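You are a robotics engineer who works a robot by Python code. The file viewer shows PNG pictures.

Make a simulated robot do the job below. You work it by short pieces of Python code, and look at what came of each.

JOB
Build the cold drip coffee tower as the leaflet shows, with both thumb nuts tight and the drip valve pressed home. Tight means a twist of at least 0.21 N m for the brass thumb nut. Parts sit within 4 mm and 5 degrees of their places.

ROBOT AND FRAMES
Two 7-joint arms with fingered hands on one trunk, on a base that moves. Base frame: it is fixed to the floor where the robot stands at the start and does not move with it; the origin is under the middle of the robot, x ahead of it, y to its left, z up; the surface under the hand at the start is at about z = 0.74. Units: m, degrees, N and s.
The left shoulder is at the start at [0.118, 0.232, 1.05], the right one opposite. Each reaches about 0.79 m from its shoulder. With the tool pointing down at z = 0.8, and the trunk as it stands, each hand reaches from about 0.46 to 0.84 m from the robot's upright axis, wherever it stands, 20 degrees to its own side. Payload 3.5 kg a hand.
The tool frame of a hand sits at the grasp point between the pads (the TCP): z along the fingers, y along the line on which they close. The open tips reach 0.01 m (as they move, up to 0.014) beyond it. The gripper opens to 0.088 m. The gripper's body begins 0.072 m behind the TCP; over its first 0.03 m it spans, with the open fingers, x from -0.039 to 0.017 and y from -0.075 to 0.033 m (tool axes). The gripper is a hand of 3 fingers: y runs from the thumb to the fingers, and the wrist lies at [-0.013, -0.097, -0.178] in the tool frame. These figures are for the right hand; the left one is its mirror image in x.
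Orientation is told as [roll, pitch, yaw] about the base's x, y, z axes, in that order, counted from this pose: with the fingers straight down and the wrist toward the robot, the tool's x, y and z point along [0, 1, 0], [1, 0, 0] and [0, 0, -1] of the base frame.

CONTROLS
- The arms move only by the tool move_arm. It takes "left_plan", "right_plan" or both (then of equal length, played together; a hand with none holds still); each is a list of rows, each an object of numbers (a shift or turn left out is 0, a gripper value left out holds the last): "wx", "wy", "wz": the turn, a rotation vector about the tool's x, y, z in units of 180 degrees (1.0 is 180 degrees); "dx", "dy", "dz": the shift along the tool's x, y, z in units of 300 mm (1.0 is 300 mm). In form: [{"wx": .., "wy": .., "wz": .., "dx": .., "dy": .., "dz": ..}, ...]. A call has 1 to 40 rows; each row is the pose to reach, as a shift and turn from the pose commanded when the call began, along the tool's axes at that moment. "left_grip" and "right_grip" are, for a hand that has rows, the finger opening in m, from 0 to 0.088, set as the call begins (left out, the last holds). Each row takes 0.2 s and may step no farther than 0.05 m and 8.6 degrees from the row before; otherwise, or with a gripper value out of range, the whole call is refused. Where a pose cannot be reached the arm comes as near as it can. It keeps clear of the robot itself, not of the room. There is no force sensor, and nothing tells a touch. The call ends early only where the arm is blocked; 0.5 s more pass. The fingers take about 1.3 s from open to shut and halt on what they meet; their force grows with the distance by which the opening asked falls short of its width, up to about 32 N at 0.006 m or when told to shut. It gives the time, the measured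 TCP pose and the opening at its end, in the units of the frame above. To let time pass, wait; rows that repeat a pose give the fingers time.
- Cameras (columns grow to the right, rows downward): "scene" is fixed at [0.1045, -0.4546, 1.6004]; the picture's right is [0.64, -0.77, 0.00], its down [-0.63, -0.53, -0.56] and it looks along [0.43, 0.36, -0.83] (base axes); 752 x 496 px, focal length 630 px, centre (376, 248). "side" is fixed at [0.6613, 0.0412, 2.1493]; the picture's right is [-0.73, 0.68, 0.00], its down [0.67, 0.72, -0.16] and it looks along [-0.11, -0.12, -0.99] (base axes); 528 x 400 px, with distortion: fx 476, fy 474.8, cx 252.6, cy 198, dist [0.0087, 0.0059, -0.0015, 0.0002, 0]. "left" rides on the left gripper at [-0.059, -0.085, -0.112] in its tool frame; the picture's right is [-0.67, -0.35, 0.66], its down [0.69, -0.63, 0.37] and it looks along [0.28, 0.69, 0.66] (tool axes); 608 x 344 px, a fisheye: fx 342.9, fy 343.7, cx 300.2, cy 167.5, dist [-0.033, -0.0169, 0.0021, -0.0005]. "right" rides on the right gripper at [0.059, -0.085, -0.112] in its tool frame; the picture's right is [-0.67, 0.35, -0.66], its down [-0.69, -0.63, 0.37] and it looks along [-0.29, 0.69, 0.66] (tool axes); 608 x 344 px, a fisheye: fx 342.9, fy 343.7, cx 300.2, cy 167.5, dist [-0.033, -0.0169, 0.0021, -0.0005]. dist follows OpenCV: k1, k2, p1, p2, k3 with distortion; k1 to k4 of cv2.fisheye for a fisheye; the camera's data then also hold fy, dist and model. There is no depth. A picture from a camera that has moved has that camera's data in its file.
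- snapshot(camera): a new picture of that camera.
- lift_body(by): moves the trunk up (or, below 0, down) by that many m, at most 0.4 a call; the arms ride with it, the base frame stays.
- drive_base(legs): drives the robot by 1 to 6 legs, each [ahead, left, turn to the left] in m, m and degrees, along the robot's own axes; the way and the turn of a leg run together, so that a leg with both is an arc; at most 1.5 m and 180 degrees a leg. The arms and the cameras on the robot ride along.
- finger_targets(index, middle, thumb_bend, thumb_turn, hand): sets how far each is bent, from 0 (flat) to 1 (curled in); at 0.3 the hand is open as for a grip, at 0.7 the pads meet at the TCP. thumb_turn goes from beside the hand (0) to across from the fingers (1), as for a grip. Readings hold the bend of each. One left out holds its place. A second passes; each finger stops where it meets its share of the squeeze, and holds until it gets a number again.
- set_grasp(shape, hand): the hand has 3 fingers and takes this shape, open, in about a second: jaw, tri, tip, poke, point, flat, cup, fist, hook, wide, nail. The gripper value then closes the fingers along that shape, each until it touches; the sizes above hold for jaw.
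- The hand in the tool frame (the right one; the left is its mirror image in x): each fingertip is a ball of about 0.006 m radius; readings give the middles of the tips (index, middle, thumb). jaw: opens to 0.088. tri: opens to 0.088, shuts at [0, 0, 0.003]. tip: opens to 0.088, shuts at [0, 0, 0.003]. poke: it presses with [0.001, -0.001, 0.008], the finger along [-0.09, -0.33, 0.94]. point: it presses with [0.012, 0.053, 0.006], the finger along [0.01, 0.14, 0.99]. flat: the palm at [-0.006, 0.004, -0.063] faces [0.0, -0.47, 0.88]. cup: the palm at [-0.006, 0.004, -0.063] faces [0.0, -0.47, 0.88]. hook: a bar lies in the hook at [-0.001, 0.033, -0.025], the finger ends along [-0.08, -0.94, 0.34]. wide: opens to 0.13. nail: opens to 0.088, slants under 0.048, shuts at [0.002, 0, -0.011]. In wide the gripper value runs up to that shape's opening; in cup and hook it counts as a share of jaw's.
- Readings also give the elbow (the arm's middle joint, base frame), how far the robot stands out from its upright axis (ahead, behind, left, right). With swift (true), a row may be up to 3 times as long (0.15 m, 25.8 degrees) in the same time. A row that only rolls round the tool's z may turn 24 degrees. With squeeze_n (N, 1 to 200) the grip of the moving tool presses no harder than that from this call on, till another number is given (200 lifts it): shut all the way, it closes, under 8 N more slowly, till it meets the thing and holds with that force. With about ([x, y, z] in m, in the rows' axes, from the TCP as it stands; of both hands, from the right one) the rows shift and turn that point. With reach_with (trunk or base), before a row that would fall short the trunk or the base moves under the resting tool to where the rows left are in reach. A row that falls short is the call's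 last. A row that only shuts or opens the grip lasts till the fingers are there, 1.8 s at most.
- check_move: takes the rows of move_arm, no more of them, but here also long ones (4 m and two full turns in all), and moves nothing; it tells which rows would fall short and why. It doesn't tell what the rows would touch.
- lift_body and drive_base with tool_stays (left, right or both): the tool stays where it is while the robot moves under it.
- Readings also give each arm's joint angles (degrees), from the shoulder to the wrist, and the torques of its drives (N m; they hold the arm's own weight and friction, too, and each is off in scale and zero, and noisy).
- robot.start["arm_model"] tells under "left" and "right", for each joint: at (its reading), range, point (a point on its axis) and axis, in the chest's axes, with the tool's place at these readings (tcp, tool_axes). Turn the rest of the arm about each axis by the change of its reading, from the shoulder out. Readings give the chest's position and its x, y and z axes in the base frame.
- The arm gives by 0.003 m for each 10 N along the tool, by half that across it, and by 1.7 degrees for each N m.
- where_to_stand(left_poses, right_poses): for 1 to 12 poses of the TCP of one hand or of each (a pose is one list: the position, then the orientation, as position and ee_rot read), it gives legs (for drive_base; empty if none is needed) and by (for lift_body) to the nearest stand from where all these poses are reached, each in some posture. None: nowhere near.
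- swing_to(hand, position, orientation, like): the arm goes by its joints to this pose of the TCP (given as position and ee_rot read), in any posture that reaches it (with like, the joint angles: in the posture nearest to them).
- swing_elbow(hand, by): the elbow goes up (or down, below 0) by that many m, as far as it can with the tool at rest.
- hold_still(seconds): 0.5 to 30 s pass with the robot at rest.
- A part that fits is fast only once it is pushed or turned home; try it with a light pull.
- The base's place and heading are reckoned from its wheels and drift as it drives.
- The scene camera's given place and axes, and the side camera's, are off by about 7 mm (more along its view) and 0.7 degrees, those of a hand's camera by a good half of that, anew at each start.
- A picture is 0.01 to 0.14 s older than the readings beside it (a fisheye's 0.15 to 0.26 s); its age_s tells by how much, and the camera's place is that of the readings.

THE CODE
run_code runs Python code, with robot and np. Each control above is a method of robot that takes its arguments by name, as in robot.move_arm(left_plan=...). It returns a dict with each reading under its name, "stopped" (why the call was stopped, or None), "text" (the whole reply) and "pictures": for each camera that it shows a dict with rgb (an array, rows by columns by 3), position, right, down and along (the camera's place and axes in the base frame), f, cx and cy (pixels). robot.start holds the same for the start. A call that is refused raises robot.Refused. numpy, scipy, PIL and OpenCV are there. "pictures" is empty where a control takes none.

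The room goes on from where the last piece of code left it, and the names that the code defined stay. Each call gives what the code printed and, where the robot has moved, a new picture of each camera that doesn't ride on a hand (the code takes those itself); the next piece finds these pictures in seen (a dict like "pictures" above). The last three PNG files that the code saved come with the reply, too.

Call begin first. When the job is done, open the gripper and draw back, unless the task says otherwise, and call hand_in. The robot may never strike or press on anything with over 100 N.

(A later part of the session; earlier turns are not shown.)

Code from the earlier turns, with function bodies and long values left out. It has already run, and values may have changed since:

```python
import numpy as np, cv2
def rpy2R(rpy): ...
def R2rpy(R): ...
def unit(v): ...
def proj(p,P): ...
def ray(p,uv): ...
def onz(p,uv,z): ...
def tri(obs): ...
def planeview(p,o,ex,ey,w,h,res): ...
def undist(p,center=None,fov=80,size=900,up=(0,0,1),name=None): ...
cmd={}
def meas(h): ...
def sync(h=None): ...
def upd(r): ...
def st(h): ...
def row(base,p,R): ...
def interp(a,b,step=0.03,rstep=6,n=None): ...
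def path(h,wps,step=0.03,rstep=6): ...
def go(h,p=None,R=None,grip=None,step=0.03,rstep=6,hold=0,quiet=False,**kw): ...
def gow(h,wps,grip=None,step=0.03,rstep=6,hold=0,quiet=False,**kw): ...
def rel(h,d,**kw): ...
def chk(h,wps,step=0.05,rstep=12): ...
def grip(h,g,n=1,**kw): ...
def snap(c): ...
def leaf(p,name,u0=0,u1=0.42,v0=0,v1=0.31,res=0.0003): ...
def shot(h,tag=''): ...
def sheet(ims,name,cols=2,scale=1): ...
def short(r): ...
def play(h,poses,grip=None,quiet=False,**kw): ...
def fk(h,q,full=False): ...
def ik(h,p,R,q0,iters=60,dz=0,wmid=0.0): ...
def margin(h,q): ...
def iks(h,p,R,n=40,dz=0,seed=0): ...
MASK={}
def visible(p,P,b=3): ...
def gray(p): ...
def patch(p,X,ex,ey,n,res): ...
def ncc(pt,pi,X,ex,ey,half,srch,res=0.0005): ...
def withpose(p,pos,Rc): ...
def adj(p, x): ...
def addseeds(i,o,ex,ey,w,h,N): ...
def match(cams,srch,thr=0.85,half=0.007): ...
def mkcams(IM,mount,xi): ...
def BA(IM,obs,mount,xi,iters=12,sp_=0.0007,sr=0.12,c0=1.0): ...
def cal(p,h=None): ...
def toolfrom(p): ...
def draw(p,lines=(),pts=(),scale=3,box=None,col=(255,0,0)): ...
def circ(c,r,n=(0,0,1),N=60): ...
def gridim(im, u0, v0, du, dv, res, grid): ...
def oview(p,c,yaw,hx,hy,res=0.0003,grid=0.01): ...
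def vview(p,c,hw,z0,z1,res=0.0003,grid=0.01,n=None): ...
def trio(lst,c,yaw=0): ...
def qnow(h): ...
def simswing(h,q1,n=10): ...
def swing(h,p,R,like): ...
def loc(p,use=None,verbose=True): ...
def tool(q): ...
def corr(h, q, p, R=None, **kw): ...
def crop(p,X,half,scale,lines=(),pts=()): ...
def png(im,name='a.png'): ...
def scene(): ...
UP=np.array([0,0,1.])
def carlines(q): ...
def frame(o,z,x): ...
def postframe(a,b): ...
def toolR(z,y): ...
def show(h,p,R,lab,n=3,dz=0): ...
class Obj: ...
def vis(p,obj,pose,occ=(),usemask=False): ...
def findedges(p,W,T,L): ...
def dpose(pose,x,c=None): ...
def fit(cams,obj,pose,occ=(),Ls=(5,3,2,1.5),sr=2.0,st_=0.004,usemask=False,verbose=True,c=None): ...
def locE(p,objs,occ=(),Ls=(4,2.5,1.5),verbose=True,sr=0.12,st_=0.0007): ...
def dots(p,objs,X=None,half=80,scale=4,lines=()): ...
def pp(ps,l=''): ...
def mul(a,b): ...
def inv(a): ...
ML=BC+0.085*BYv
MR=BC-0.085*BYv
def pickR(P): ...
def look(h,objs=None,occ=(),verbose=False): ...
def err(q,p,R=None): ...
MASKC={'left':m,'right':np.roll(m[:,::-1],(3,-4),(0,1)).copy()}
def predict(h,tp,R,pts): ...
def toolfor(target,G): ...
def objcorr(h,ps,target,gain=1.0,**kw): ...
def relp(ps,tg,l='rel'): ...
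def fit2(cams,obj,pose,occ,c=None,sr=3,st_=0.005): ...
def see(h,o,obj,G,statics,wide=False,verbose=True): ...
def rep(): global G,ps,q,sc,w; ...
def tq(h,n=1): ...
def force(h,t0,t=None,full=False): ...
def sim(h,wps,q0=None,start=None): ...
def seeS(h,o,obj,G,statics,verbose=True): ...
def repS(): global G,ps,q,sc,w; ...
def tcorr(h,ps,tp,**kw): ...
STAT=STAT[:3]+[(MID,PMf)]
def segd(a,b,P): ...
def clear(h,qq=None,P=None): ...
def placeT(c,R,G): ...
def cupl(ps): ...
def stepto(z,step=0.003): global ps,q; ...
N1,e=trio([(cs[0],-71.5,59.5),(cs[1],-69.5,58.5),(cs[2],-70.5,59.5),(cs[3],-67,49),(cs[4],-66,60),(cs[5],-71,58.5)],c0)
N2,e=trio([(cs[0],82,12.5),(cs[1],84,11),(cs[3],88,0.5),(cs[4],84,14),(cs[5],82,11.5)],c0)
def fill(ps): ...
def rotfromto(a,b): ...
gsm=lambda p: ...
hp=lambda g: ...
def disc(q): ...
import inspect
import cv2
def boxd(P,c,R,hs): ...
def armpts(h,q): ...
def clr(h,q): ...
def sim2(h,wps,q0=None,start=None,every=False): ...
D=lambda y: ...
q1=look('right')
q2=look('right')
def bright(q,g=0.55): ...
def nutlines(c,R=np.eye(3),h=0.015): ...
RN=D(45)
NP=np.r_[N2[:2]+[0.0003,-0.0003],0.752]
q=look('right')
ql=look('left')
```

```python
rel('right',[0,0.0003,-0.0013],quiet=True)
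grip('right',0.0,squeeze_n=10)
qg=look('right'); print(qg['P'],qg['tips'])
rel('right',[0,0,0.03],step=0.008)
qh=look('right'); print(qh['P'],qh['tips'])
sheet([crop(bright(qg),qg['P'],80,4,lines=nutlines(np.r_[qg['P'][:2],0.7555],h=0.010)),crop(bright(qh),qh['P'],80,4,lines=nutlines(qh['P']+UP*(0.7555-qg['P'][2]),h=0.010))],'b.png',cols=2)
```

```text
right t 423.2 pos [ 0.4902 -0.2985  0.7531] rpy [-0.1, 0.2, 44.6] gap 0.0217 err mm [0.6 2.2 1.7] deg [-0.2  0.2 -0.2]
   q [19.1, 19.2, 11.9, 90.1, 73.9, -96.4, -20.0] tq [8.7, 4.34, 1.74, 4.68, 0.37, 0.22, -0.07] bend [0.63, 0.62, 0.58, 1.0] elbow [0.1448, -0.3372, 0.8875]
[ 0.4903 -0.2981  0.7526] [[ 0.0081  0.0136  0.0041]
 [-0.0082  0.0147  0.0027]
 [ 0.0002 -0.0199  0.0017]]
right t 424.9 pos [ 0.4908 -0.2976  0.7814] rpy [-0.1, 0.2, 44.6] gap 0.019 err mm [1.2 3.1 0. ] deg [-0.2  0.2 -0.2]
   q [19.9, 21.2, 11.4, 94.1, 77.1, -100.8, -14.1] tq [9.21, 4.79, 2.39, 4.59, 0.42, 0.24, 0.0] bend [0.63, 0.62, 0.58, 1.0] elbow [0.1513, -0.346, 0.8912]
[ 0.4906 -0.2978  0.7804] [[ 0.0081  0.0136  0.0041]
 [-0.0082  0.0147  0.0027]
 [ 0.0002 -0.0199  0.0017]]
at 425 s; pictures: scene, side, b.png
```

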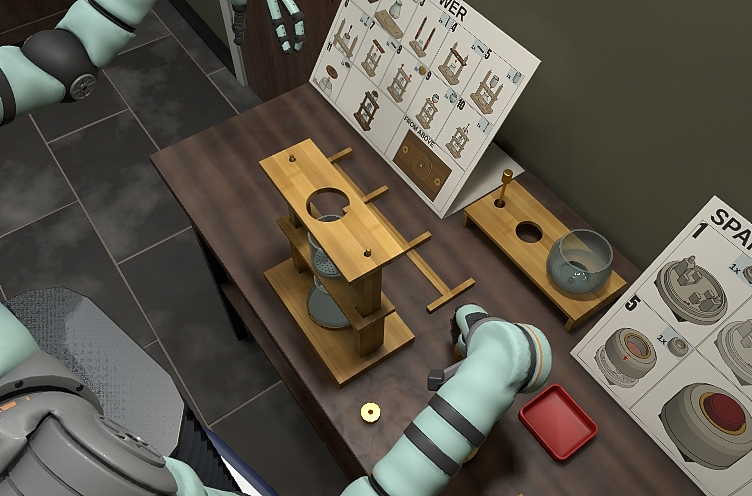

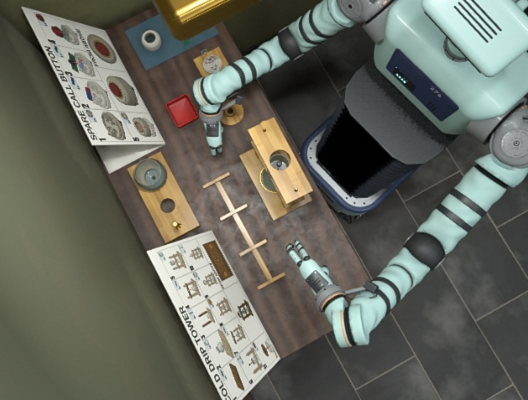

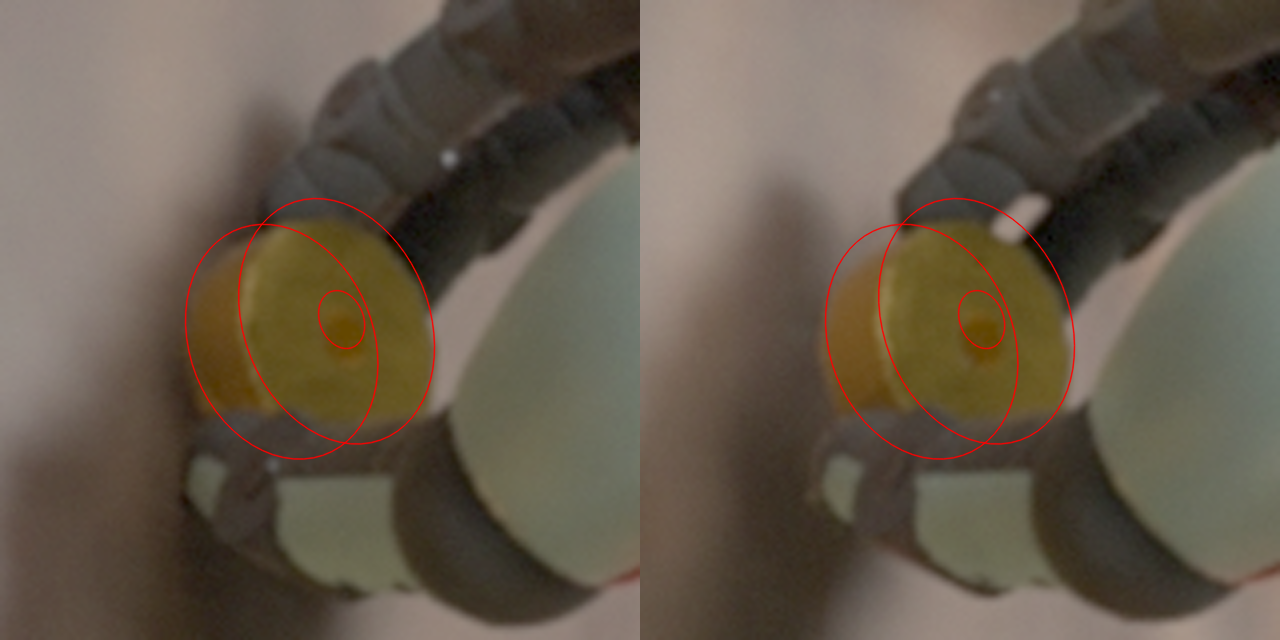

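```python
def campose(h,cp,target,uv,R_hint):
    q=ql if h=='left' else qh
    dt=q['R'].T@ray(q,np.array(uv,float)); ct=q['R'].T@(q['position']-q['P'])
    R=rotfromto(R_hint@dt,unit(np.array(target)-cp))@R_hint
    return cp-R@ct,R
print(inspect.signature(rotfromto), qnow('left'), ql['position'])
SL=np.r_[ML[:2]+[0.0003,0.0004],1.0158]; SR=np.r_[MR[:2]+[0.0003,0.0004],1.0158]
for az in (90,105,120):
  for rr in (0.2,):
    for yaw in (-90,-60,-30):
        cp=SL+np.array([rr*np.cos(np.radians(az)),rr*np.sin(np.radians(az)),0.035])
        p,R=campose('left',cp,SL,(450,150),rpy2R([-25,-20,yaw]))
        print(az,rr,yaw,'dist tcp-stud %.3f'%np.linalg.norm(p-SL),end=' ')
        sim2('left',[(p,R)])
```

```text
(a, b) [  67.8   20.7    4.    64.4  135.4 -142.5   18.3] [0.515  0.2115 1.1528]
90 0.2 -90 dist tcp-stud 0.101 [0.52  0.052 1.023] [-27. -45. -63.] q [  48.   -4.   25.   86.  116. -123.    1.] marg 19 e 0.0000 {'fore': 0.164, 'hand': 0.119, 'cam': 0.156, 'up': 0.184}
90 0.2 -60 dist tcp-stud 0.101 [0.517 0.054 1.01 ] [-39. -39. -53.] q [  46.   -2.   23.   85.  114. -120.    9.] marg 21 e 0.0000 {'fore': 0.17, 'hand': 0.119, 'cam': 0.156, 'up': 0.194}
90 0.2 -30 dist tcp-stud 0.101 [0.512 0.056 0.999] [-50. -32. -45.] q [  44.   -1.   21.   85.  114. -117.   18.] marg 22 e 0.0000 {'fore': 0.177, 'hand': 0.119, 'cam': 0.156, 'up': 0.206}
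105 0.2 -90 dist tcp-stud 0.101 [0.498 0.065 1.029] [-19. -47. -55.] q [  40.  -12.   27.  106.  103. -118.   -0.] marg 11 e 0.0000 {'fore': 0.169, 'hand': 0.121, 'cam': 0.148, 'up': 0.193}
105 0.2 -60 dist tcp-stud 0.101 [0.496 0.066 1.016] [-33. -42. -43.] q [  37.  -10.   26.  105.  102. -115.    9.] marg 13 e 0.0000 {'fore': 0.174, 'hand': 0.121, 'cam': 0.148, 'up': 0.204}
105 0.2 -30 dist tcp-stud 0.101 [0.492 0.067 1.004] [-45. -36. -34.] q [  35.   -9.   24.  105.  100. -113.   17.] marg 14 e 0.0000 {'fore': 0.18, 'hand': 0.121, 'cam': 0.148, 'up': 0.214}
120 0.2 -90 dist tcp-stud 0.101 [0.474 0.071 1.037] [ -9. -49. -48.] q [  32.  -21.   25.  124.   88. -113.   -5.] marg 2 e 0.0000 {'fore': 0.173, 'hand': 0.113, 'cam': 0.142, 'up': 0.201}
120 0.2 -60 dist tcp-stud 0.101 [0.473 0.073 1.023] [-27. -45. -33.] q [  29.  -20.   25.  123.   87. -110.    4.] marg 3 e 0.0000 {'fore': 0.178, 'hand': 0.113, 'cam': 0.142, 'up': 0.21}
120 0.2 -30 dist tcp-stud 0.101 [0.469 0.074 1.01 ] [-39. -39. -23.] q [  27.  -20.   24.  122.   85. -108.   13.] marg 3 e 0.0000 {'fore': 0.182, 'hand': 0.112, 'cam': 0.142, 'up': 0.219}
at 425 s; pictures: none, as the robot has not moved
```

```python
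az=105; rr=0.215
cp=SL+np.array([rr*np.cos(np.radians(az)),rr*np.sin(np.radians(az)),0.035])
LOBS=campose('left',cp,SL,(450,150),rpy2R([-25,-20,-60]))
go('left',*LOBS,grip=0.01)
MASK['left']=MASKC['left']; MASK['right']=MASKC['right']
w=[([0.49,-0.30,1.0],D(45)),([0.47,-0.27,1.075],D(45)),(np.r_[SL[:2],1.075],D(45))]
sim2('right',w)
gow('right',w)
print(clr('right',qnow('right')),clr('left',qnow('left')))
qr=look('right',STAT); ql=look('left',STAT)
sheet([qr['rgb'],ql['rgb']],'a.png',cols=1,scale=2)
```

```text
left t 427.5 pos [0.4905 0.0828 1.0173] rpy [-34.0, -42.5, -42.1] gap 0.011 err mm [-2.1  2.3 -0.3] deg [0.2 0.2 0.2]
   q [30.7, 7.1, 11.8, 107.0, 106.0, -94.0, 5.3] tq [11.98, 1.18, 0.47, 2.21, 0.6, 0.68, 0.02] bend [0.67, 0.66, 0.64, 1.0] elbow [0.2021, 0.2662, 0.8967]
[ 0.49 -0.3   1.  ] [ 0.  0. 45.] q [  36.   45.    8.  107.  111. -123.   25.] marg 37 e 0.0000 {'fore': 0.101, 'hand': 0.067, 'cam': 0.08, 'up': 0.196}
[ 0.47  -0.27   1.075] [ 0.  0. 45.] q [  45.   54.    3.  112.  122. -124.   40.] marg 32 e 0.0000 {'fore': 0.163, 'hand': 0.093, 'cam': 0.123, 'up': 0.202}
[ 0.455 -0.026  1.075] [ 0.  0. 45.] q [  69.   32.  -30.  115.  102. -122.   71.] marg 29 e 0.0000 {'fore': 0.065, 'hand': 0.104, 'cam': 0.141, 'up': 0.073}
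right t 432.0 pos [ 0.4568 -0.0211  1.073 ] rpy [0.0, 0.1, 45.1] gap 0.0196 err mm [ 1.6  4.7 -2. ] deg [-0.1  0.1  0.1]
   q [69.7, 31.9, -30.2, 115.0, 101.9, -121.8, 71.6] tq [13.26, 3.33, 4.64, 1.52, -0.28, 0.12, 0.0] bend [0.63, 0.62, 0.6, 1.0] elbow [0.3411, -0.3202, 1.075]
{'fore': 0.064, 'hand': 0.104, 'cam': 0.15, 'up': 0.07} {'fore': 0.217, 'hand': 0.137, 'cam': 0.168, 'up': 0.278}
at 433 s; pictures: scene, side, a.png
```

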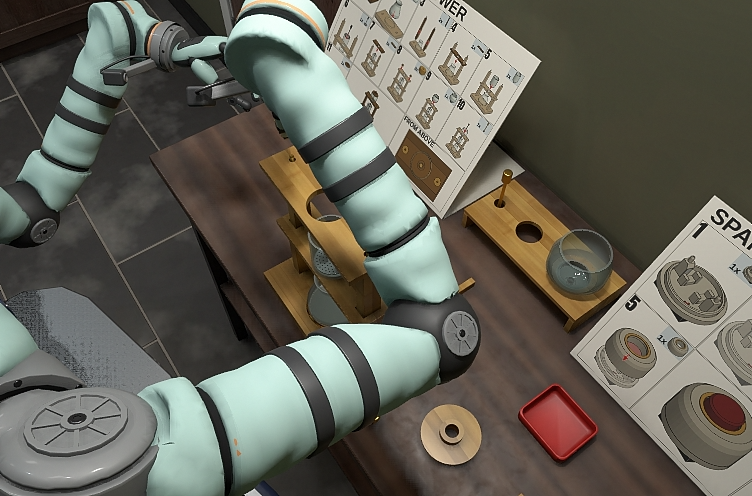

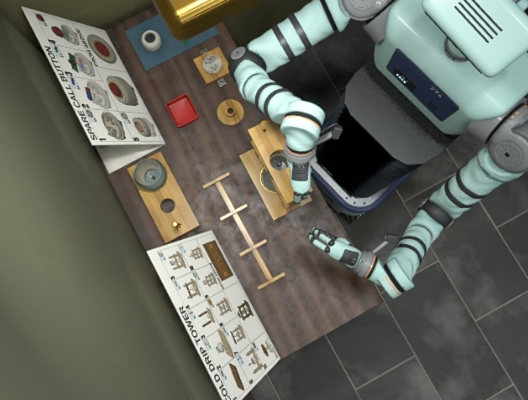

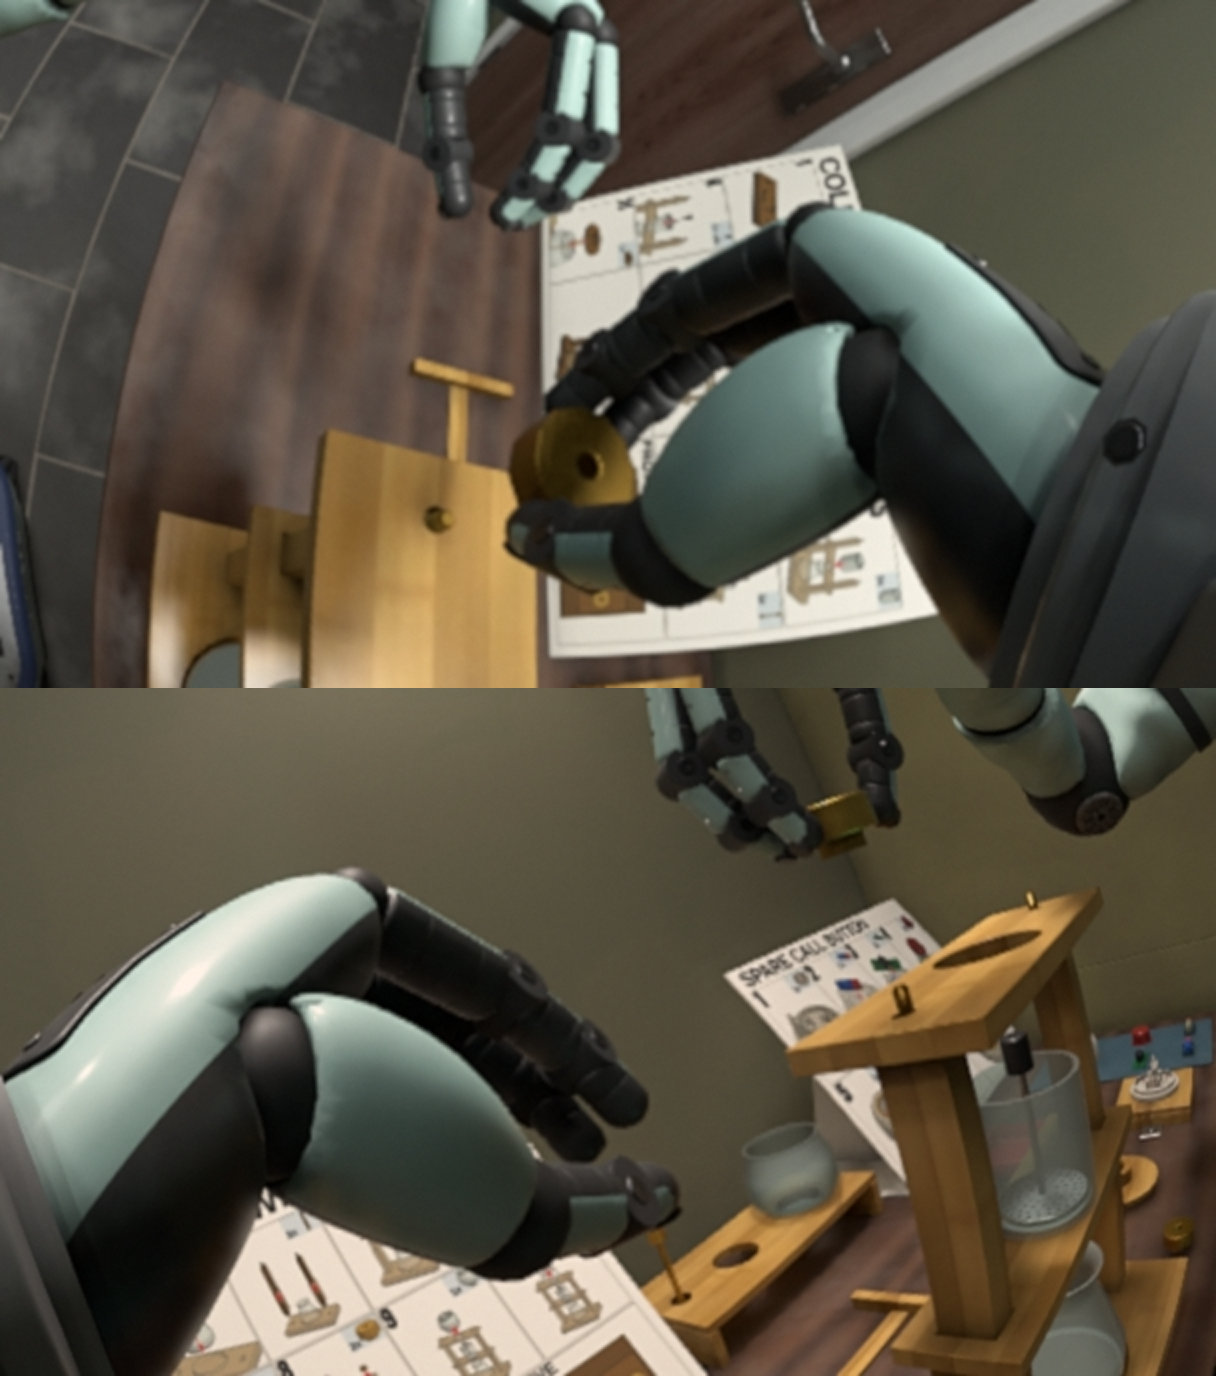

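```python
upd(robot.swing_elbow(hand='right',by=0.05)); st('right')
qr=look('right',STAT)
RN=D(45)
GN=np.array([0,-0.0023,-0.0029])  # nut top centre in tool
def nutT(top,R,G=None): return np.array(top)-R@(GN if G is None else G)
corr('right',qr,nutT(SL+UP*0.028,RN),RN,step=0.01)
print(clr('right',qnow('right')))
qr=look('right',STAT); ql=look('left',STAT)
def nutlines(c,R=np.eye(3)):
    n=R[:,2]; return [circ(c,0.014,n),circ(c,0.003,n),circ(c-n*0.010,0.014,n),circ(c-n*0.016,0.009,n)]
def studlines(s): return [circ(s,0.002),circ(s-UP*0.0015,0.003),circ(np.r_[s[:2],1.0065],0.003)]
c=qr['P']+qr['R']@GN; print('nut-stud',(c-SL)*1000)
sheet([crop(bright(qr),c-UP*0.015,60,6,lines=nutlines(c)+studlines(SL)),crop(bright(ql),c-UP*0.015,45,8,lines=nutlines(c)+studlines(SL)),
       crop(bright(qr),c-UP*0.015,60,6),crop(bright(ql),c-UP*0.015,45,8)],'b.png',cols=2)
```

```text
right t 434.0 pos [ 0.4563 -0.0215  1.0725] rpy [0.0, 0.0, 45.0] gap 0.0201 err mm [ 1.1  4.3 -2.5] deg [0. 0. 0.]
   q [77.1, 42.4, -41.7, 115.6, 100.5, -104.2, 68.4] tq [12.98, 3.14, 5.87, 1.23, -0.28, 0.1, -0.05] bend [0.63, 0.62, 0.58, 1.0] elbow [0.3447, -0.3548, 1.1285]
right t 435.6 pos [ 0.4569 -0.026   1.0411] rpy [0.1, 0.0, 45.1] gap 0.0201 err mm [ 1.7  2.3 -1.3] deg [0.  0.  0.1]
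   q [72.4, 42.0, -42.6, 117.1, 95.4, -101.9, 66.5] tq [13.08, 3.59, 5.77, 1.37, -0.25, 0.04, -0.01] bend [0.63, 0.62, 0.58, 1.0] elbow [0.3372, -0.3588, 1.1048]
{'fore': 0.09, 'hand': 0.073, 'cam': 0.121, 'up': 0.12}
nut-stud [-0.1981 -0.6925 29.1156]
at 437 s; pictures: scene, side, b.png
```

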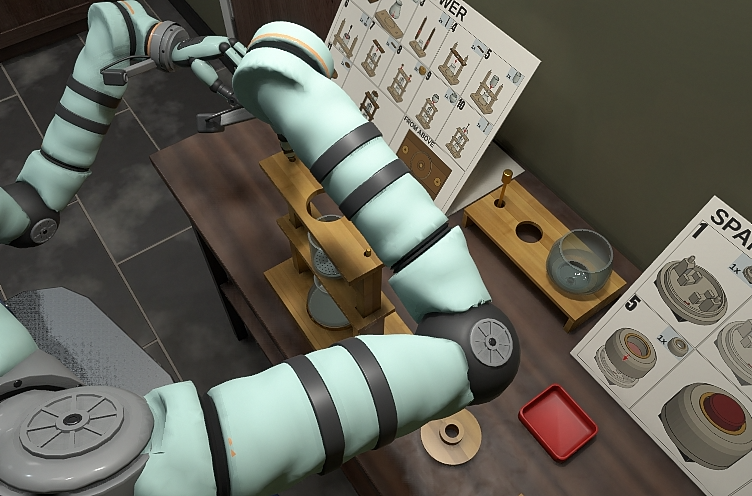

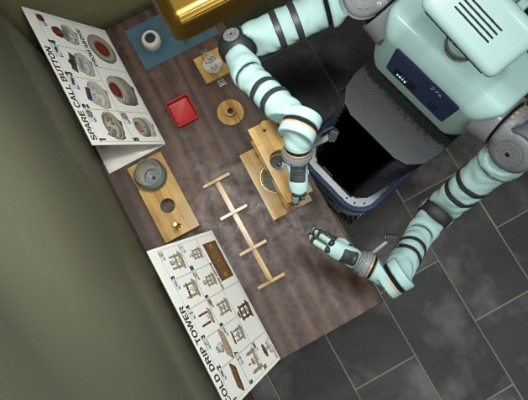

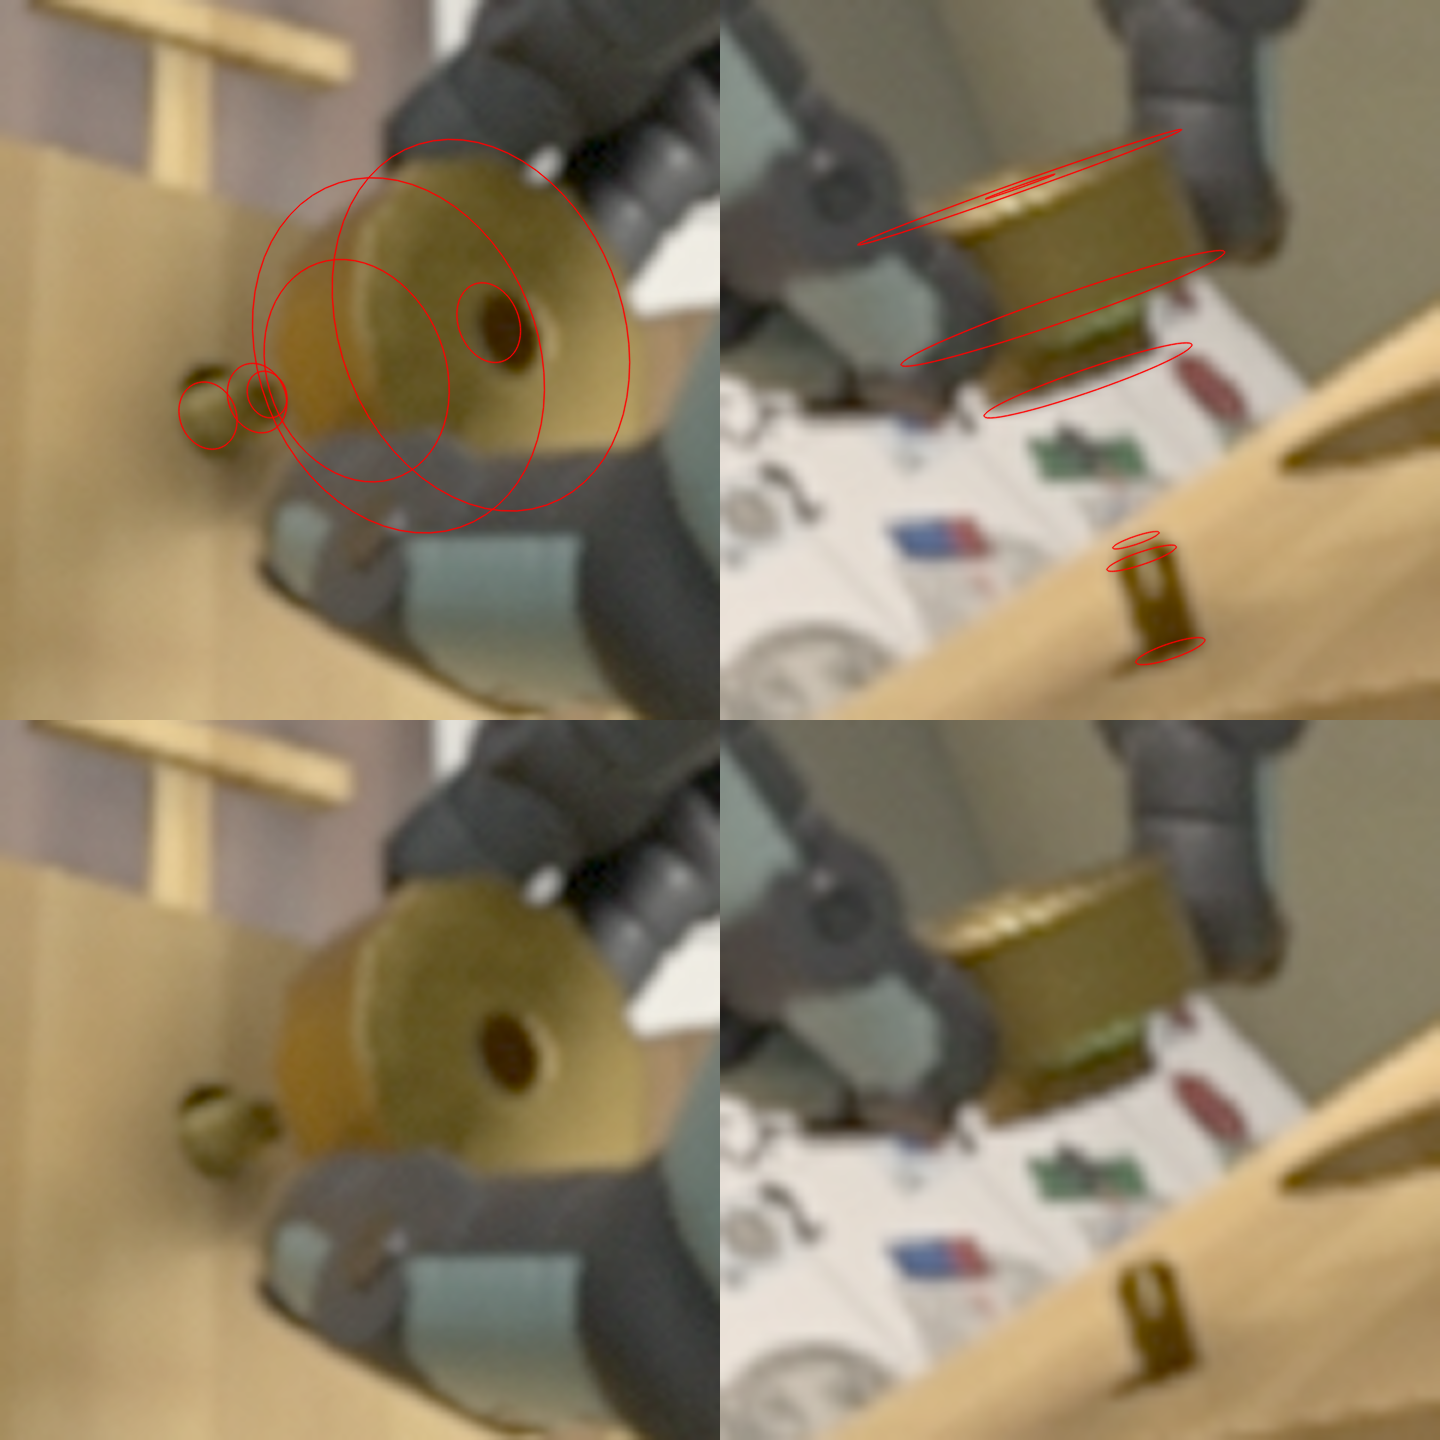

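```python
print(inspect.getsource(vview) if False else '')
im1=vview(bright(ql),np.r_[SL[:2],0],0.025,1.0,1.055,res=0.00007,grid=0.005)
im2=oview(bright(qr),c,0,0.025,0.025,res=0.00007,grid=0.005)
im3=oview(bright(qr),SL,0,0.0125,0.0125,res=0.000035,grid=0.0025)
print(im1.shape,im2.shape,c,ql['position'],qr['position'])
sheet([im1,im2,im3],'b.png',cols=2)
```

```text
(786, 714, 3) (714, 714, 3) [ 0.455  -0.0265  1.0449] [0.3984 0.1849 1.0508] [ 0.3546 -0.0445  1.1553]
at 437 s; pictures: b.png
```

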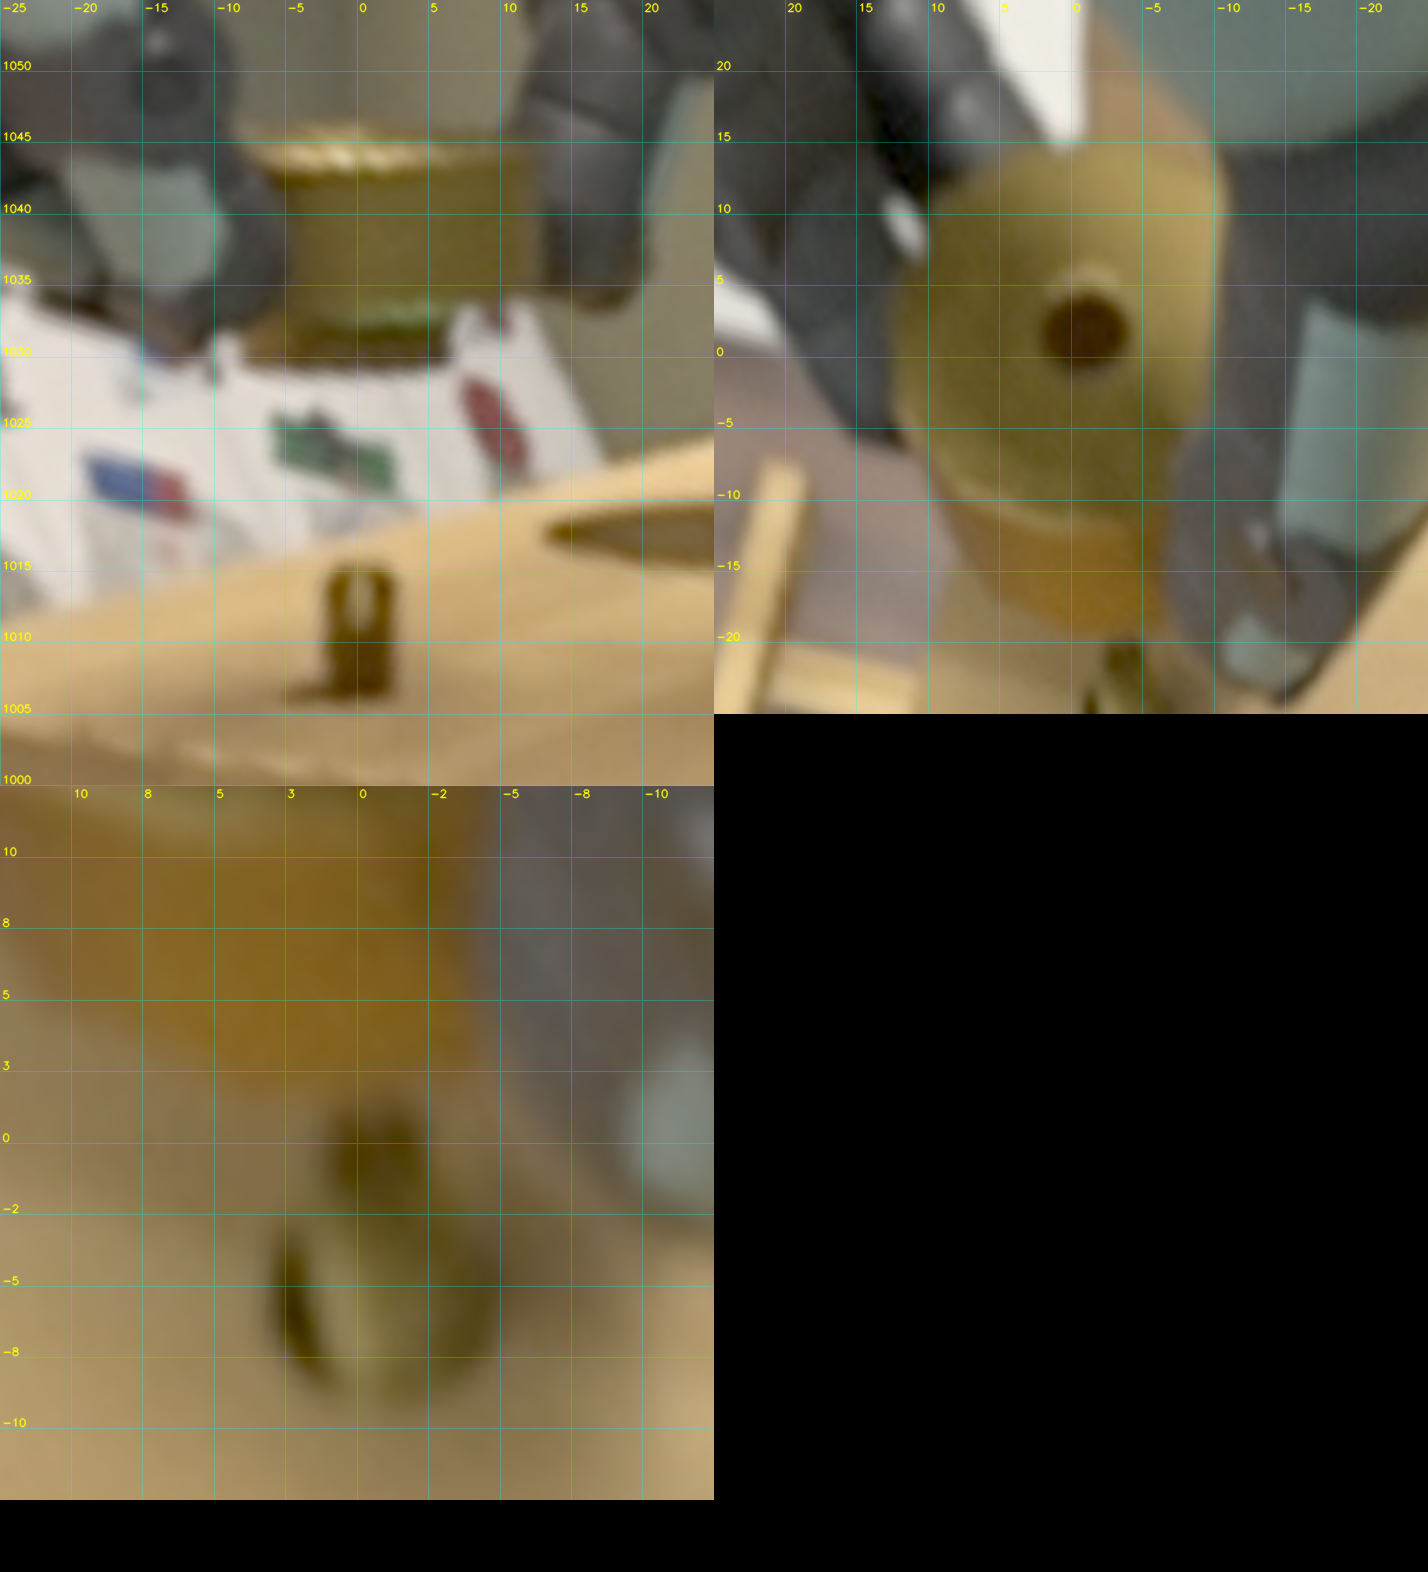

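```python
SL=np.array([0.4549,-0.0264,1.0158])
GN=qr['R'].T@(np.array([0.4563,-0.0276,1.0452])-qr['P']); print(GN)
corr('right',qr,nutT(SL+UP*0.018,RN),RN,step=0.005)
def nview(Sx,name='b.png',extra=()):
    global qr,ql,c
    qr=look('right',STAT); ql=look('left',STAT)
    c=qr['P']+qr['R']@GN; print('nut-stud',((c-Sx)*1000).round(1),'nut bottom above tip %.1f'%((c[2]-0.016-Sx[2])*1000),'tips',(qr['tips']*1000).round(1).tolist())
    im1=vview(bright(ql),np.r_[Sx[:2],0],0.025,1.0,1.05,res=0.00007,grid=0.005)
    im2=oview(bright(qr),np.r_[Sx[:2],c[2]],0,0.025,0.025,res=0.00007,grid=0.005)
    sheet([im1,im2]+list(extra),name,cols=2)
nview(SL)
```

```text
[-0.0016 -0.0022 -0.0032]
right t 437.5 pos [ 0.4551 -0.0224  1.0317] rpy [0.2, 0.0, 45.0] gap 0.02 err mm [1.3 4.7 0.7] deg [0.1 0.  0.1]
   q [71.1, 41.6, -43.2, 117.6, 93.5, -101.2, 66.5] tq [13.12, 3.06, 5.24, 1.43, -0.31, 0.06, -0.01] bend [0.62, 0.62, 0.57, 1.0] elbow [0.3342, -0.3613, 1.0979]
nut-stud [-0.1  0.8 18.7] nut bottom above tip 2.7 tips [[8.0, 12.4, 4.1], [-7.3, 15.2, 2.9], [0.5, -18.9, 2.4]]
at 439 s; pictures: scene, side, b.png
```

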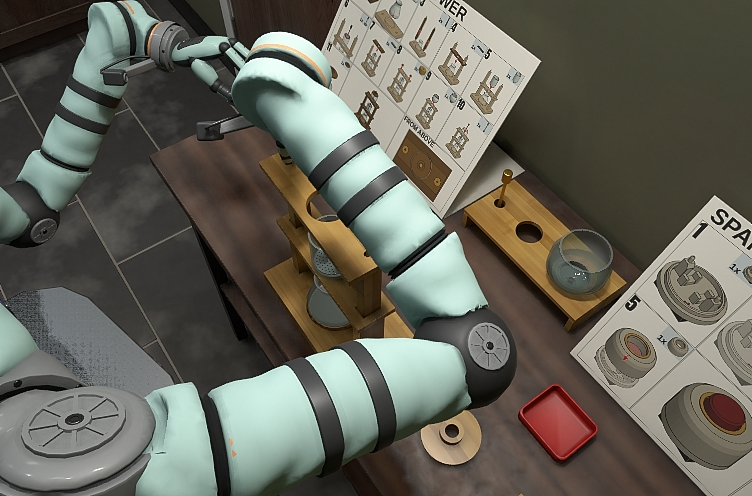

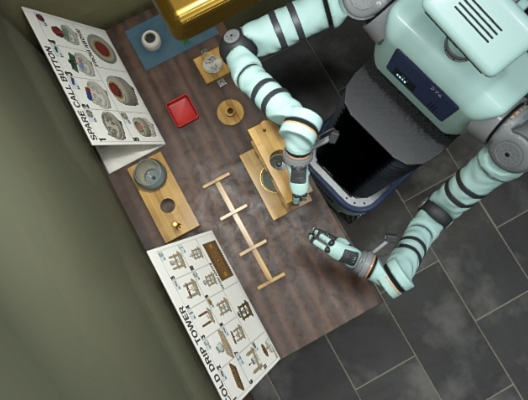

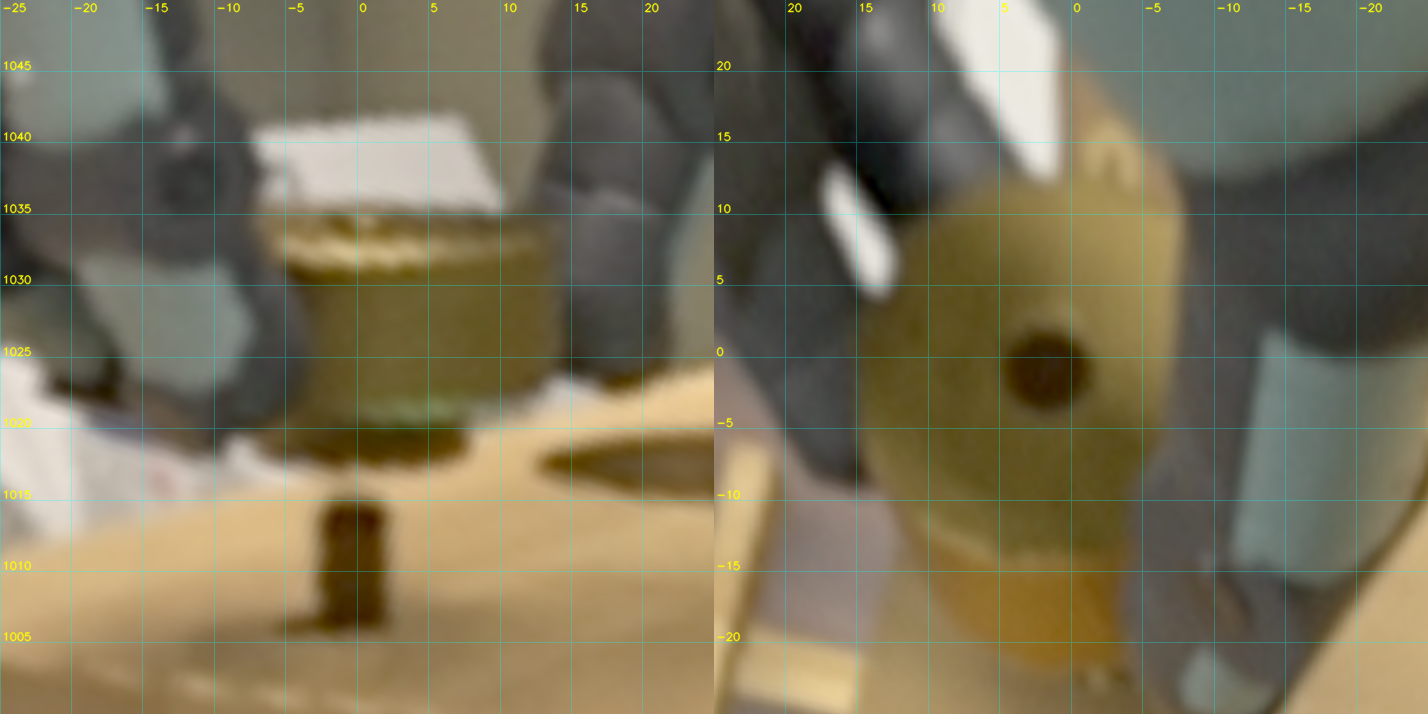

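```python
def hole(q,c,rad=0.003,sr=0.005):
    res=0.0001; n=int(0.024/res)
    im=planeview(q,c+np.array([-0.012,-0.012,0]),[1,0,0],[0,1,0],0.024,0.024,res).astype(np.float32)[...,:2].mean(2)
    im=np.log(im+5)
    yy,xx=np.mgrid[-50:51,-50:51]*res; r=np.hypot(xx,yy)
    k=((r>rad+0.0003)&(r<rad+0.0018)).astype(np.float32); k/=k.sum(); k2=(r<rad-0.0003).astype(np.float32); k-=k2/k2.sum()
    s=cv2.filter2D(im,-1,k); Y,X=np.mgrid[:s.shape[0],:s.shape[1]]
    dx=(X+.5)*res-0.012; dy=(Y+.5)*res-0.012
    s[np.hypot(dx,dy)>sr]=-9; i=np.unravel_index(s.argmax(),s.shape)
    return c+np.array([dx[i],dy[i],0]),s[i]
def nutnow(Sx,upd_=True):
    global qr,GN
    qr=look('right',STAT); c=qr['P']+qr['R']@GN; hc,sc_=hole(qr,c)
    if upd_ and sc_>0.15: GN=qr['R'].T@(hc-qr['P'])
    print('hole-stud',((hc-Sx)*1000).round(1),'score %.2f'%sc_,'GN',(GN*1000).round(1),'tilt',R2rpy(qr['R']).round(1))
    return hc
for i in range(3):
    hc=nutnow(SL); e=SL+UP*0.0175-hc
    if np.linalg.norm(e[:2])<0.0005: break
    rel('right',e*np.array([0.8,0.8,0.6]),quiet=True,hold=1)
nview(SL)
```

```text
hole-stud [-1.   1.7 18.8] score 1.11 GN [-0.4 -2.2 -3.2] tilt [-0.  0. 45.]
hole-stud [ 0.1 -1.6 18.1] score 0.86 GN [-1.4 -2.1 -3.2] tilt [ 0.  -0.1 45.1]
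hole-stud [ 0.4 -1.  17.8] score 1.17 GN [-1.4 -2.2 -3.2] tilt [-0.  -0.1 45.1]
nut-stud [-0.1  0.3 16.6] nut bottom above tip 0.6 tips [[6.8, 12.9, 3.9], [-7.3, 15.2, 2.9], [0.5, -19.2, 2.1]]
at 443 s; pictures: scene, side, b.png
```

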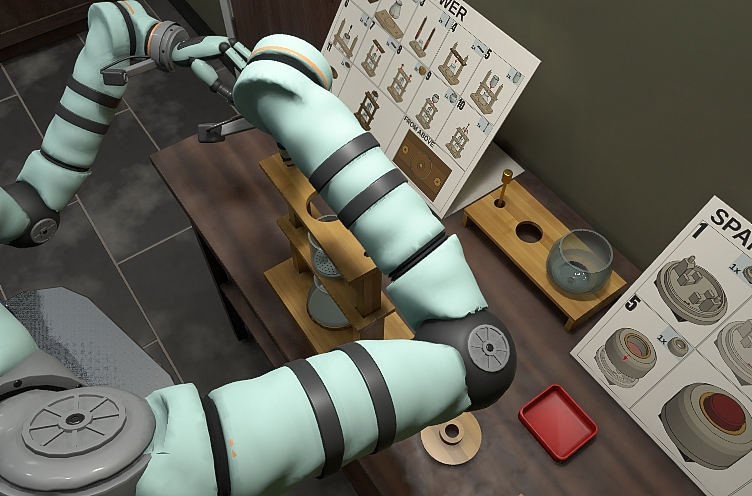

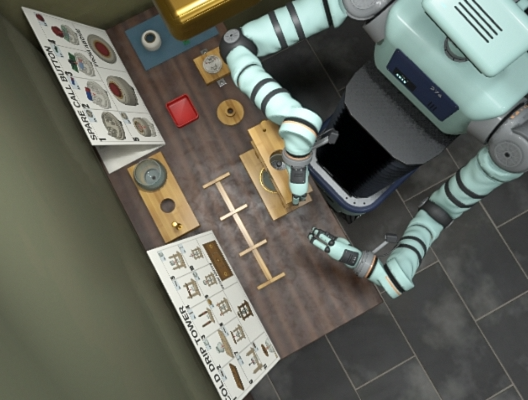

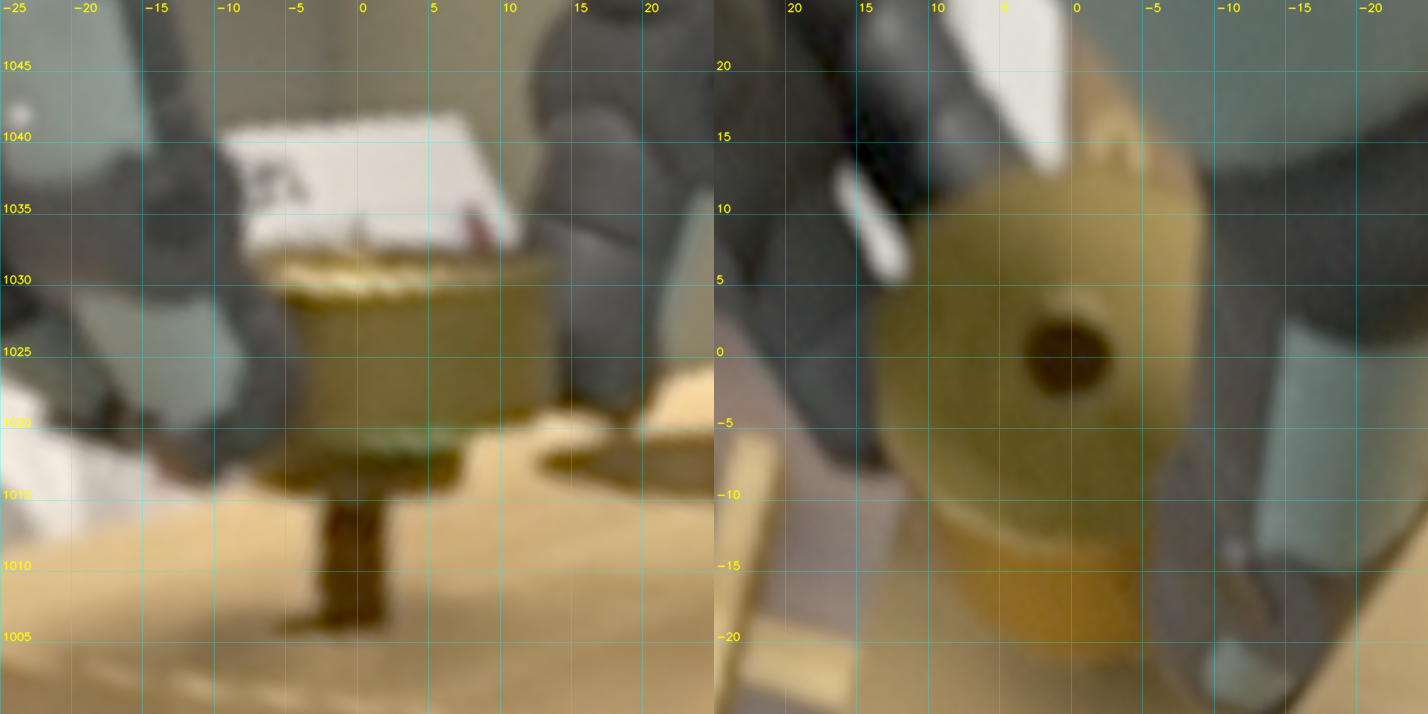

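```python
t0=tq('right',4)
for i in range(7):
    rel('right',[0,0,-0.0013],quiet=True)
    F=force('right',t0,tq('right',2)); hc=nutnow(SL); print('   F',np.round(F,1))
    if F[2]>3: break
nview(SL)
```

```text
hole-stud [-0.6  0.4 15.3] score 1.20 GN [-1.3 -2.5 -3.2] tilt [-0. -0. 45.]
   F [0.1 0.1 0.1]
hole-stud [ 0.   1.2 12.5] score 1.21 GN [-1.2 -2.5 -3.2] tilt [ 0. -0. 45.]
   F [ 0.3 -0.   0.1]
hole-stud [-0.6  0.5 11.8] score 1.18 GN [-1.1 -2.3 -3.2] tilt [-0.  -0.1 45.1]
   F [ 0.1  0.1 -0.2]
hole-stud [-0.7  0.3 11.4] score 1.20 GN [-1.2 -2.4 -3.2] tilt [-0.  -0.1 45. ]
   F [ 0.3  0.  -0.8]
hole-stud [-0.4 -0.1 10.8] score 1.26 GN [-1.9 -1.9 -3.2] tilt [-0.  -0.1 45. ]
   F [0.9 0.5 2. ]
hole-stud [0.3 0.4 9.9] score 1.20 GN [-2.1 -1.7 -3.2] tilt [-0.  -0.1 45.1]
   F [-0.4  0.2  4. ]
nut-stud [0.3 0.3 9.9] nut bottom above tip -6.1 tips [[6.8, 12.9, 3.9], [-8.0, 14.9, 3.2], [-0.3, -19.0, 1.7]]
at 458 s; pictures: scene, side, b.png
```

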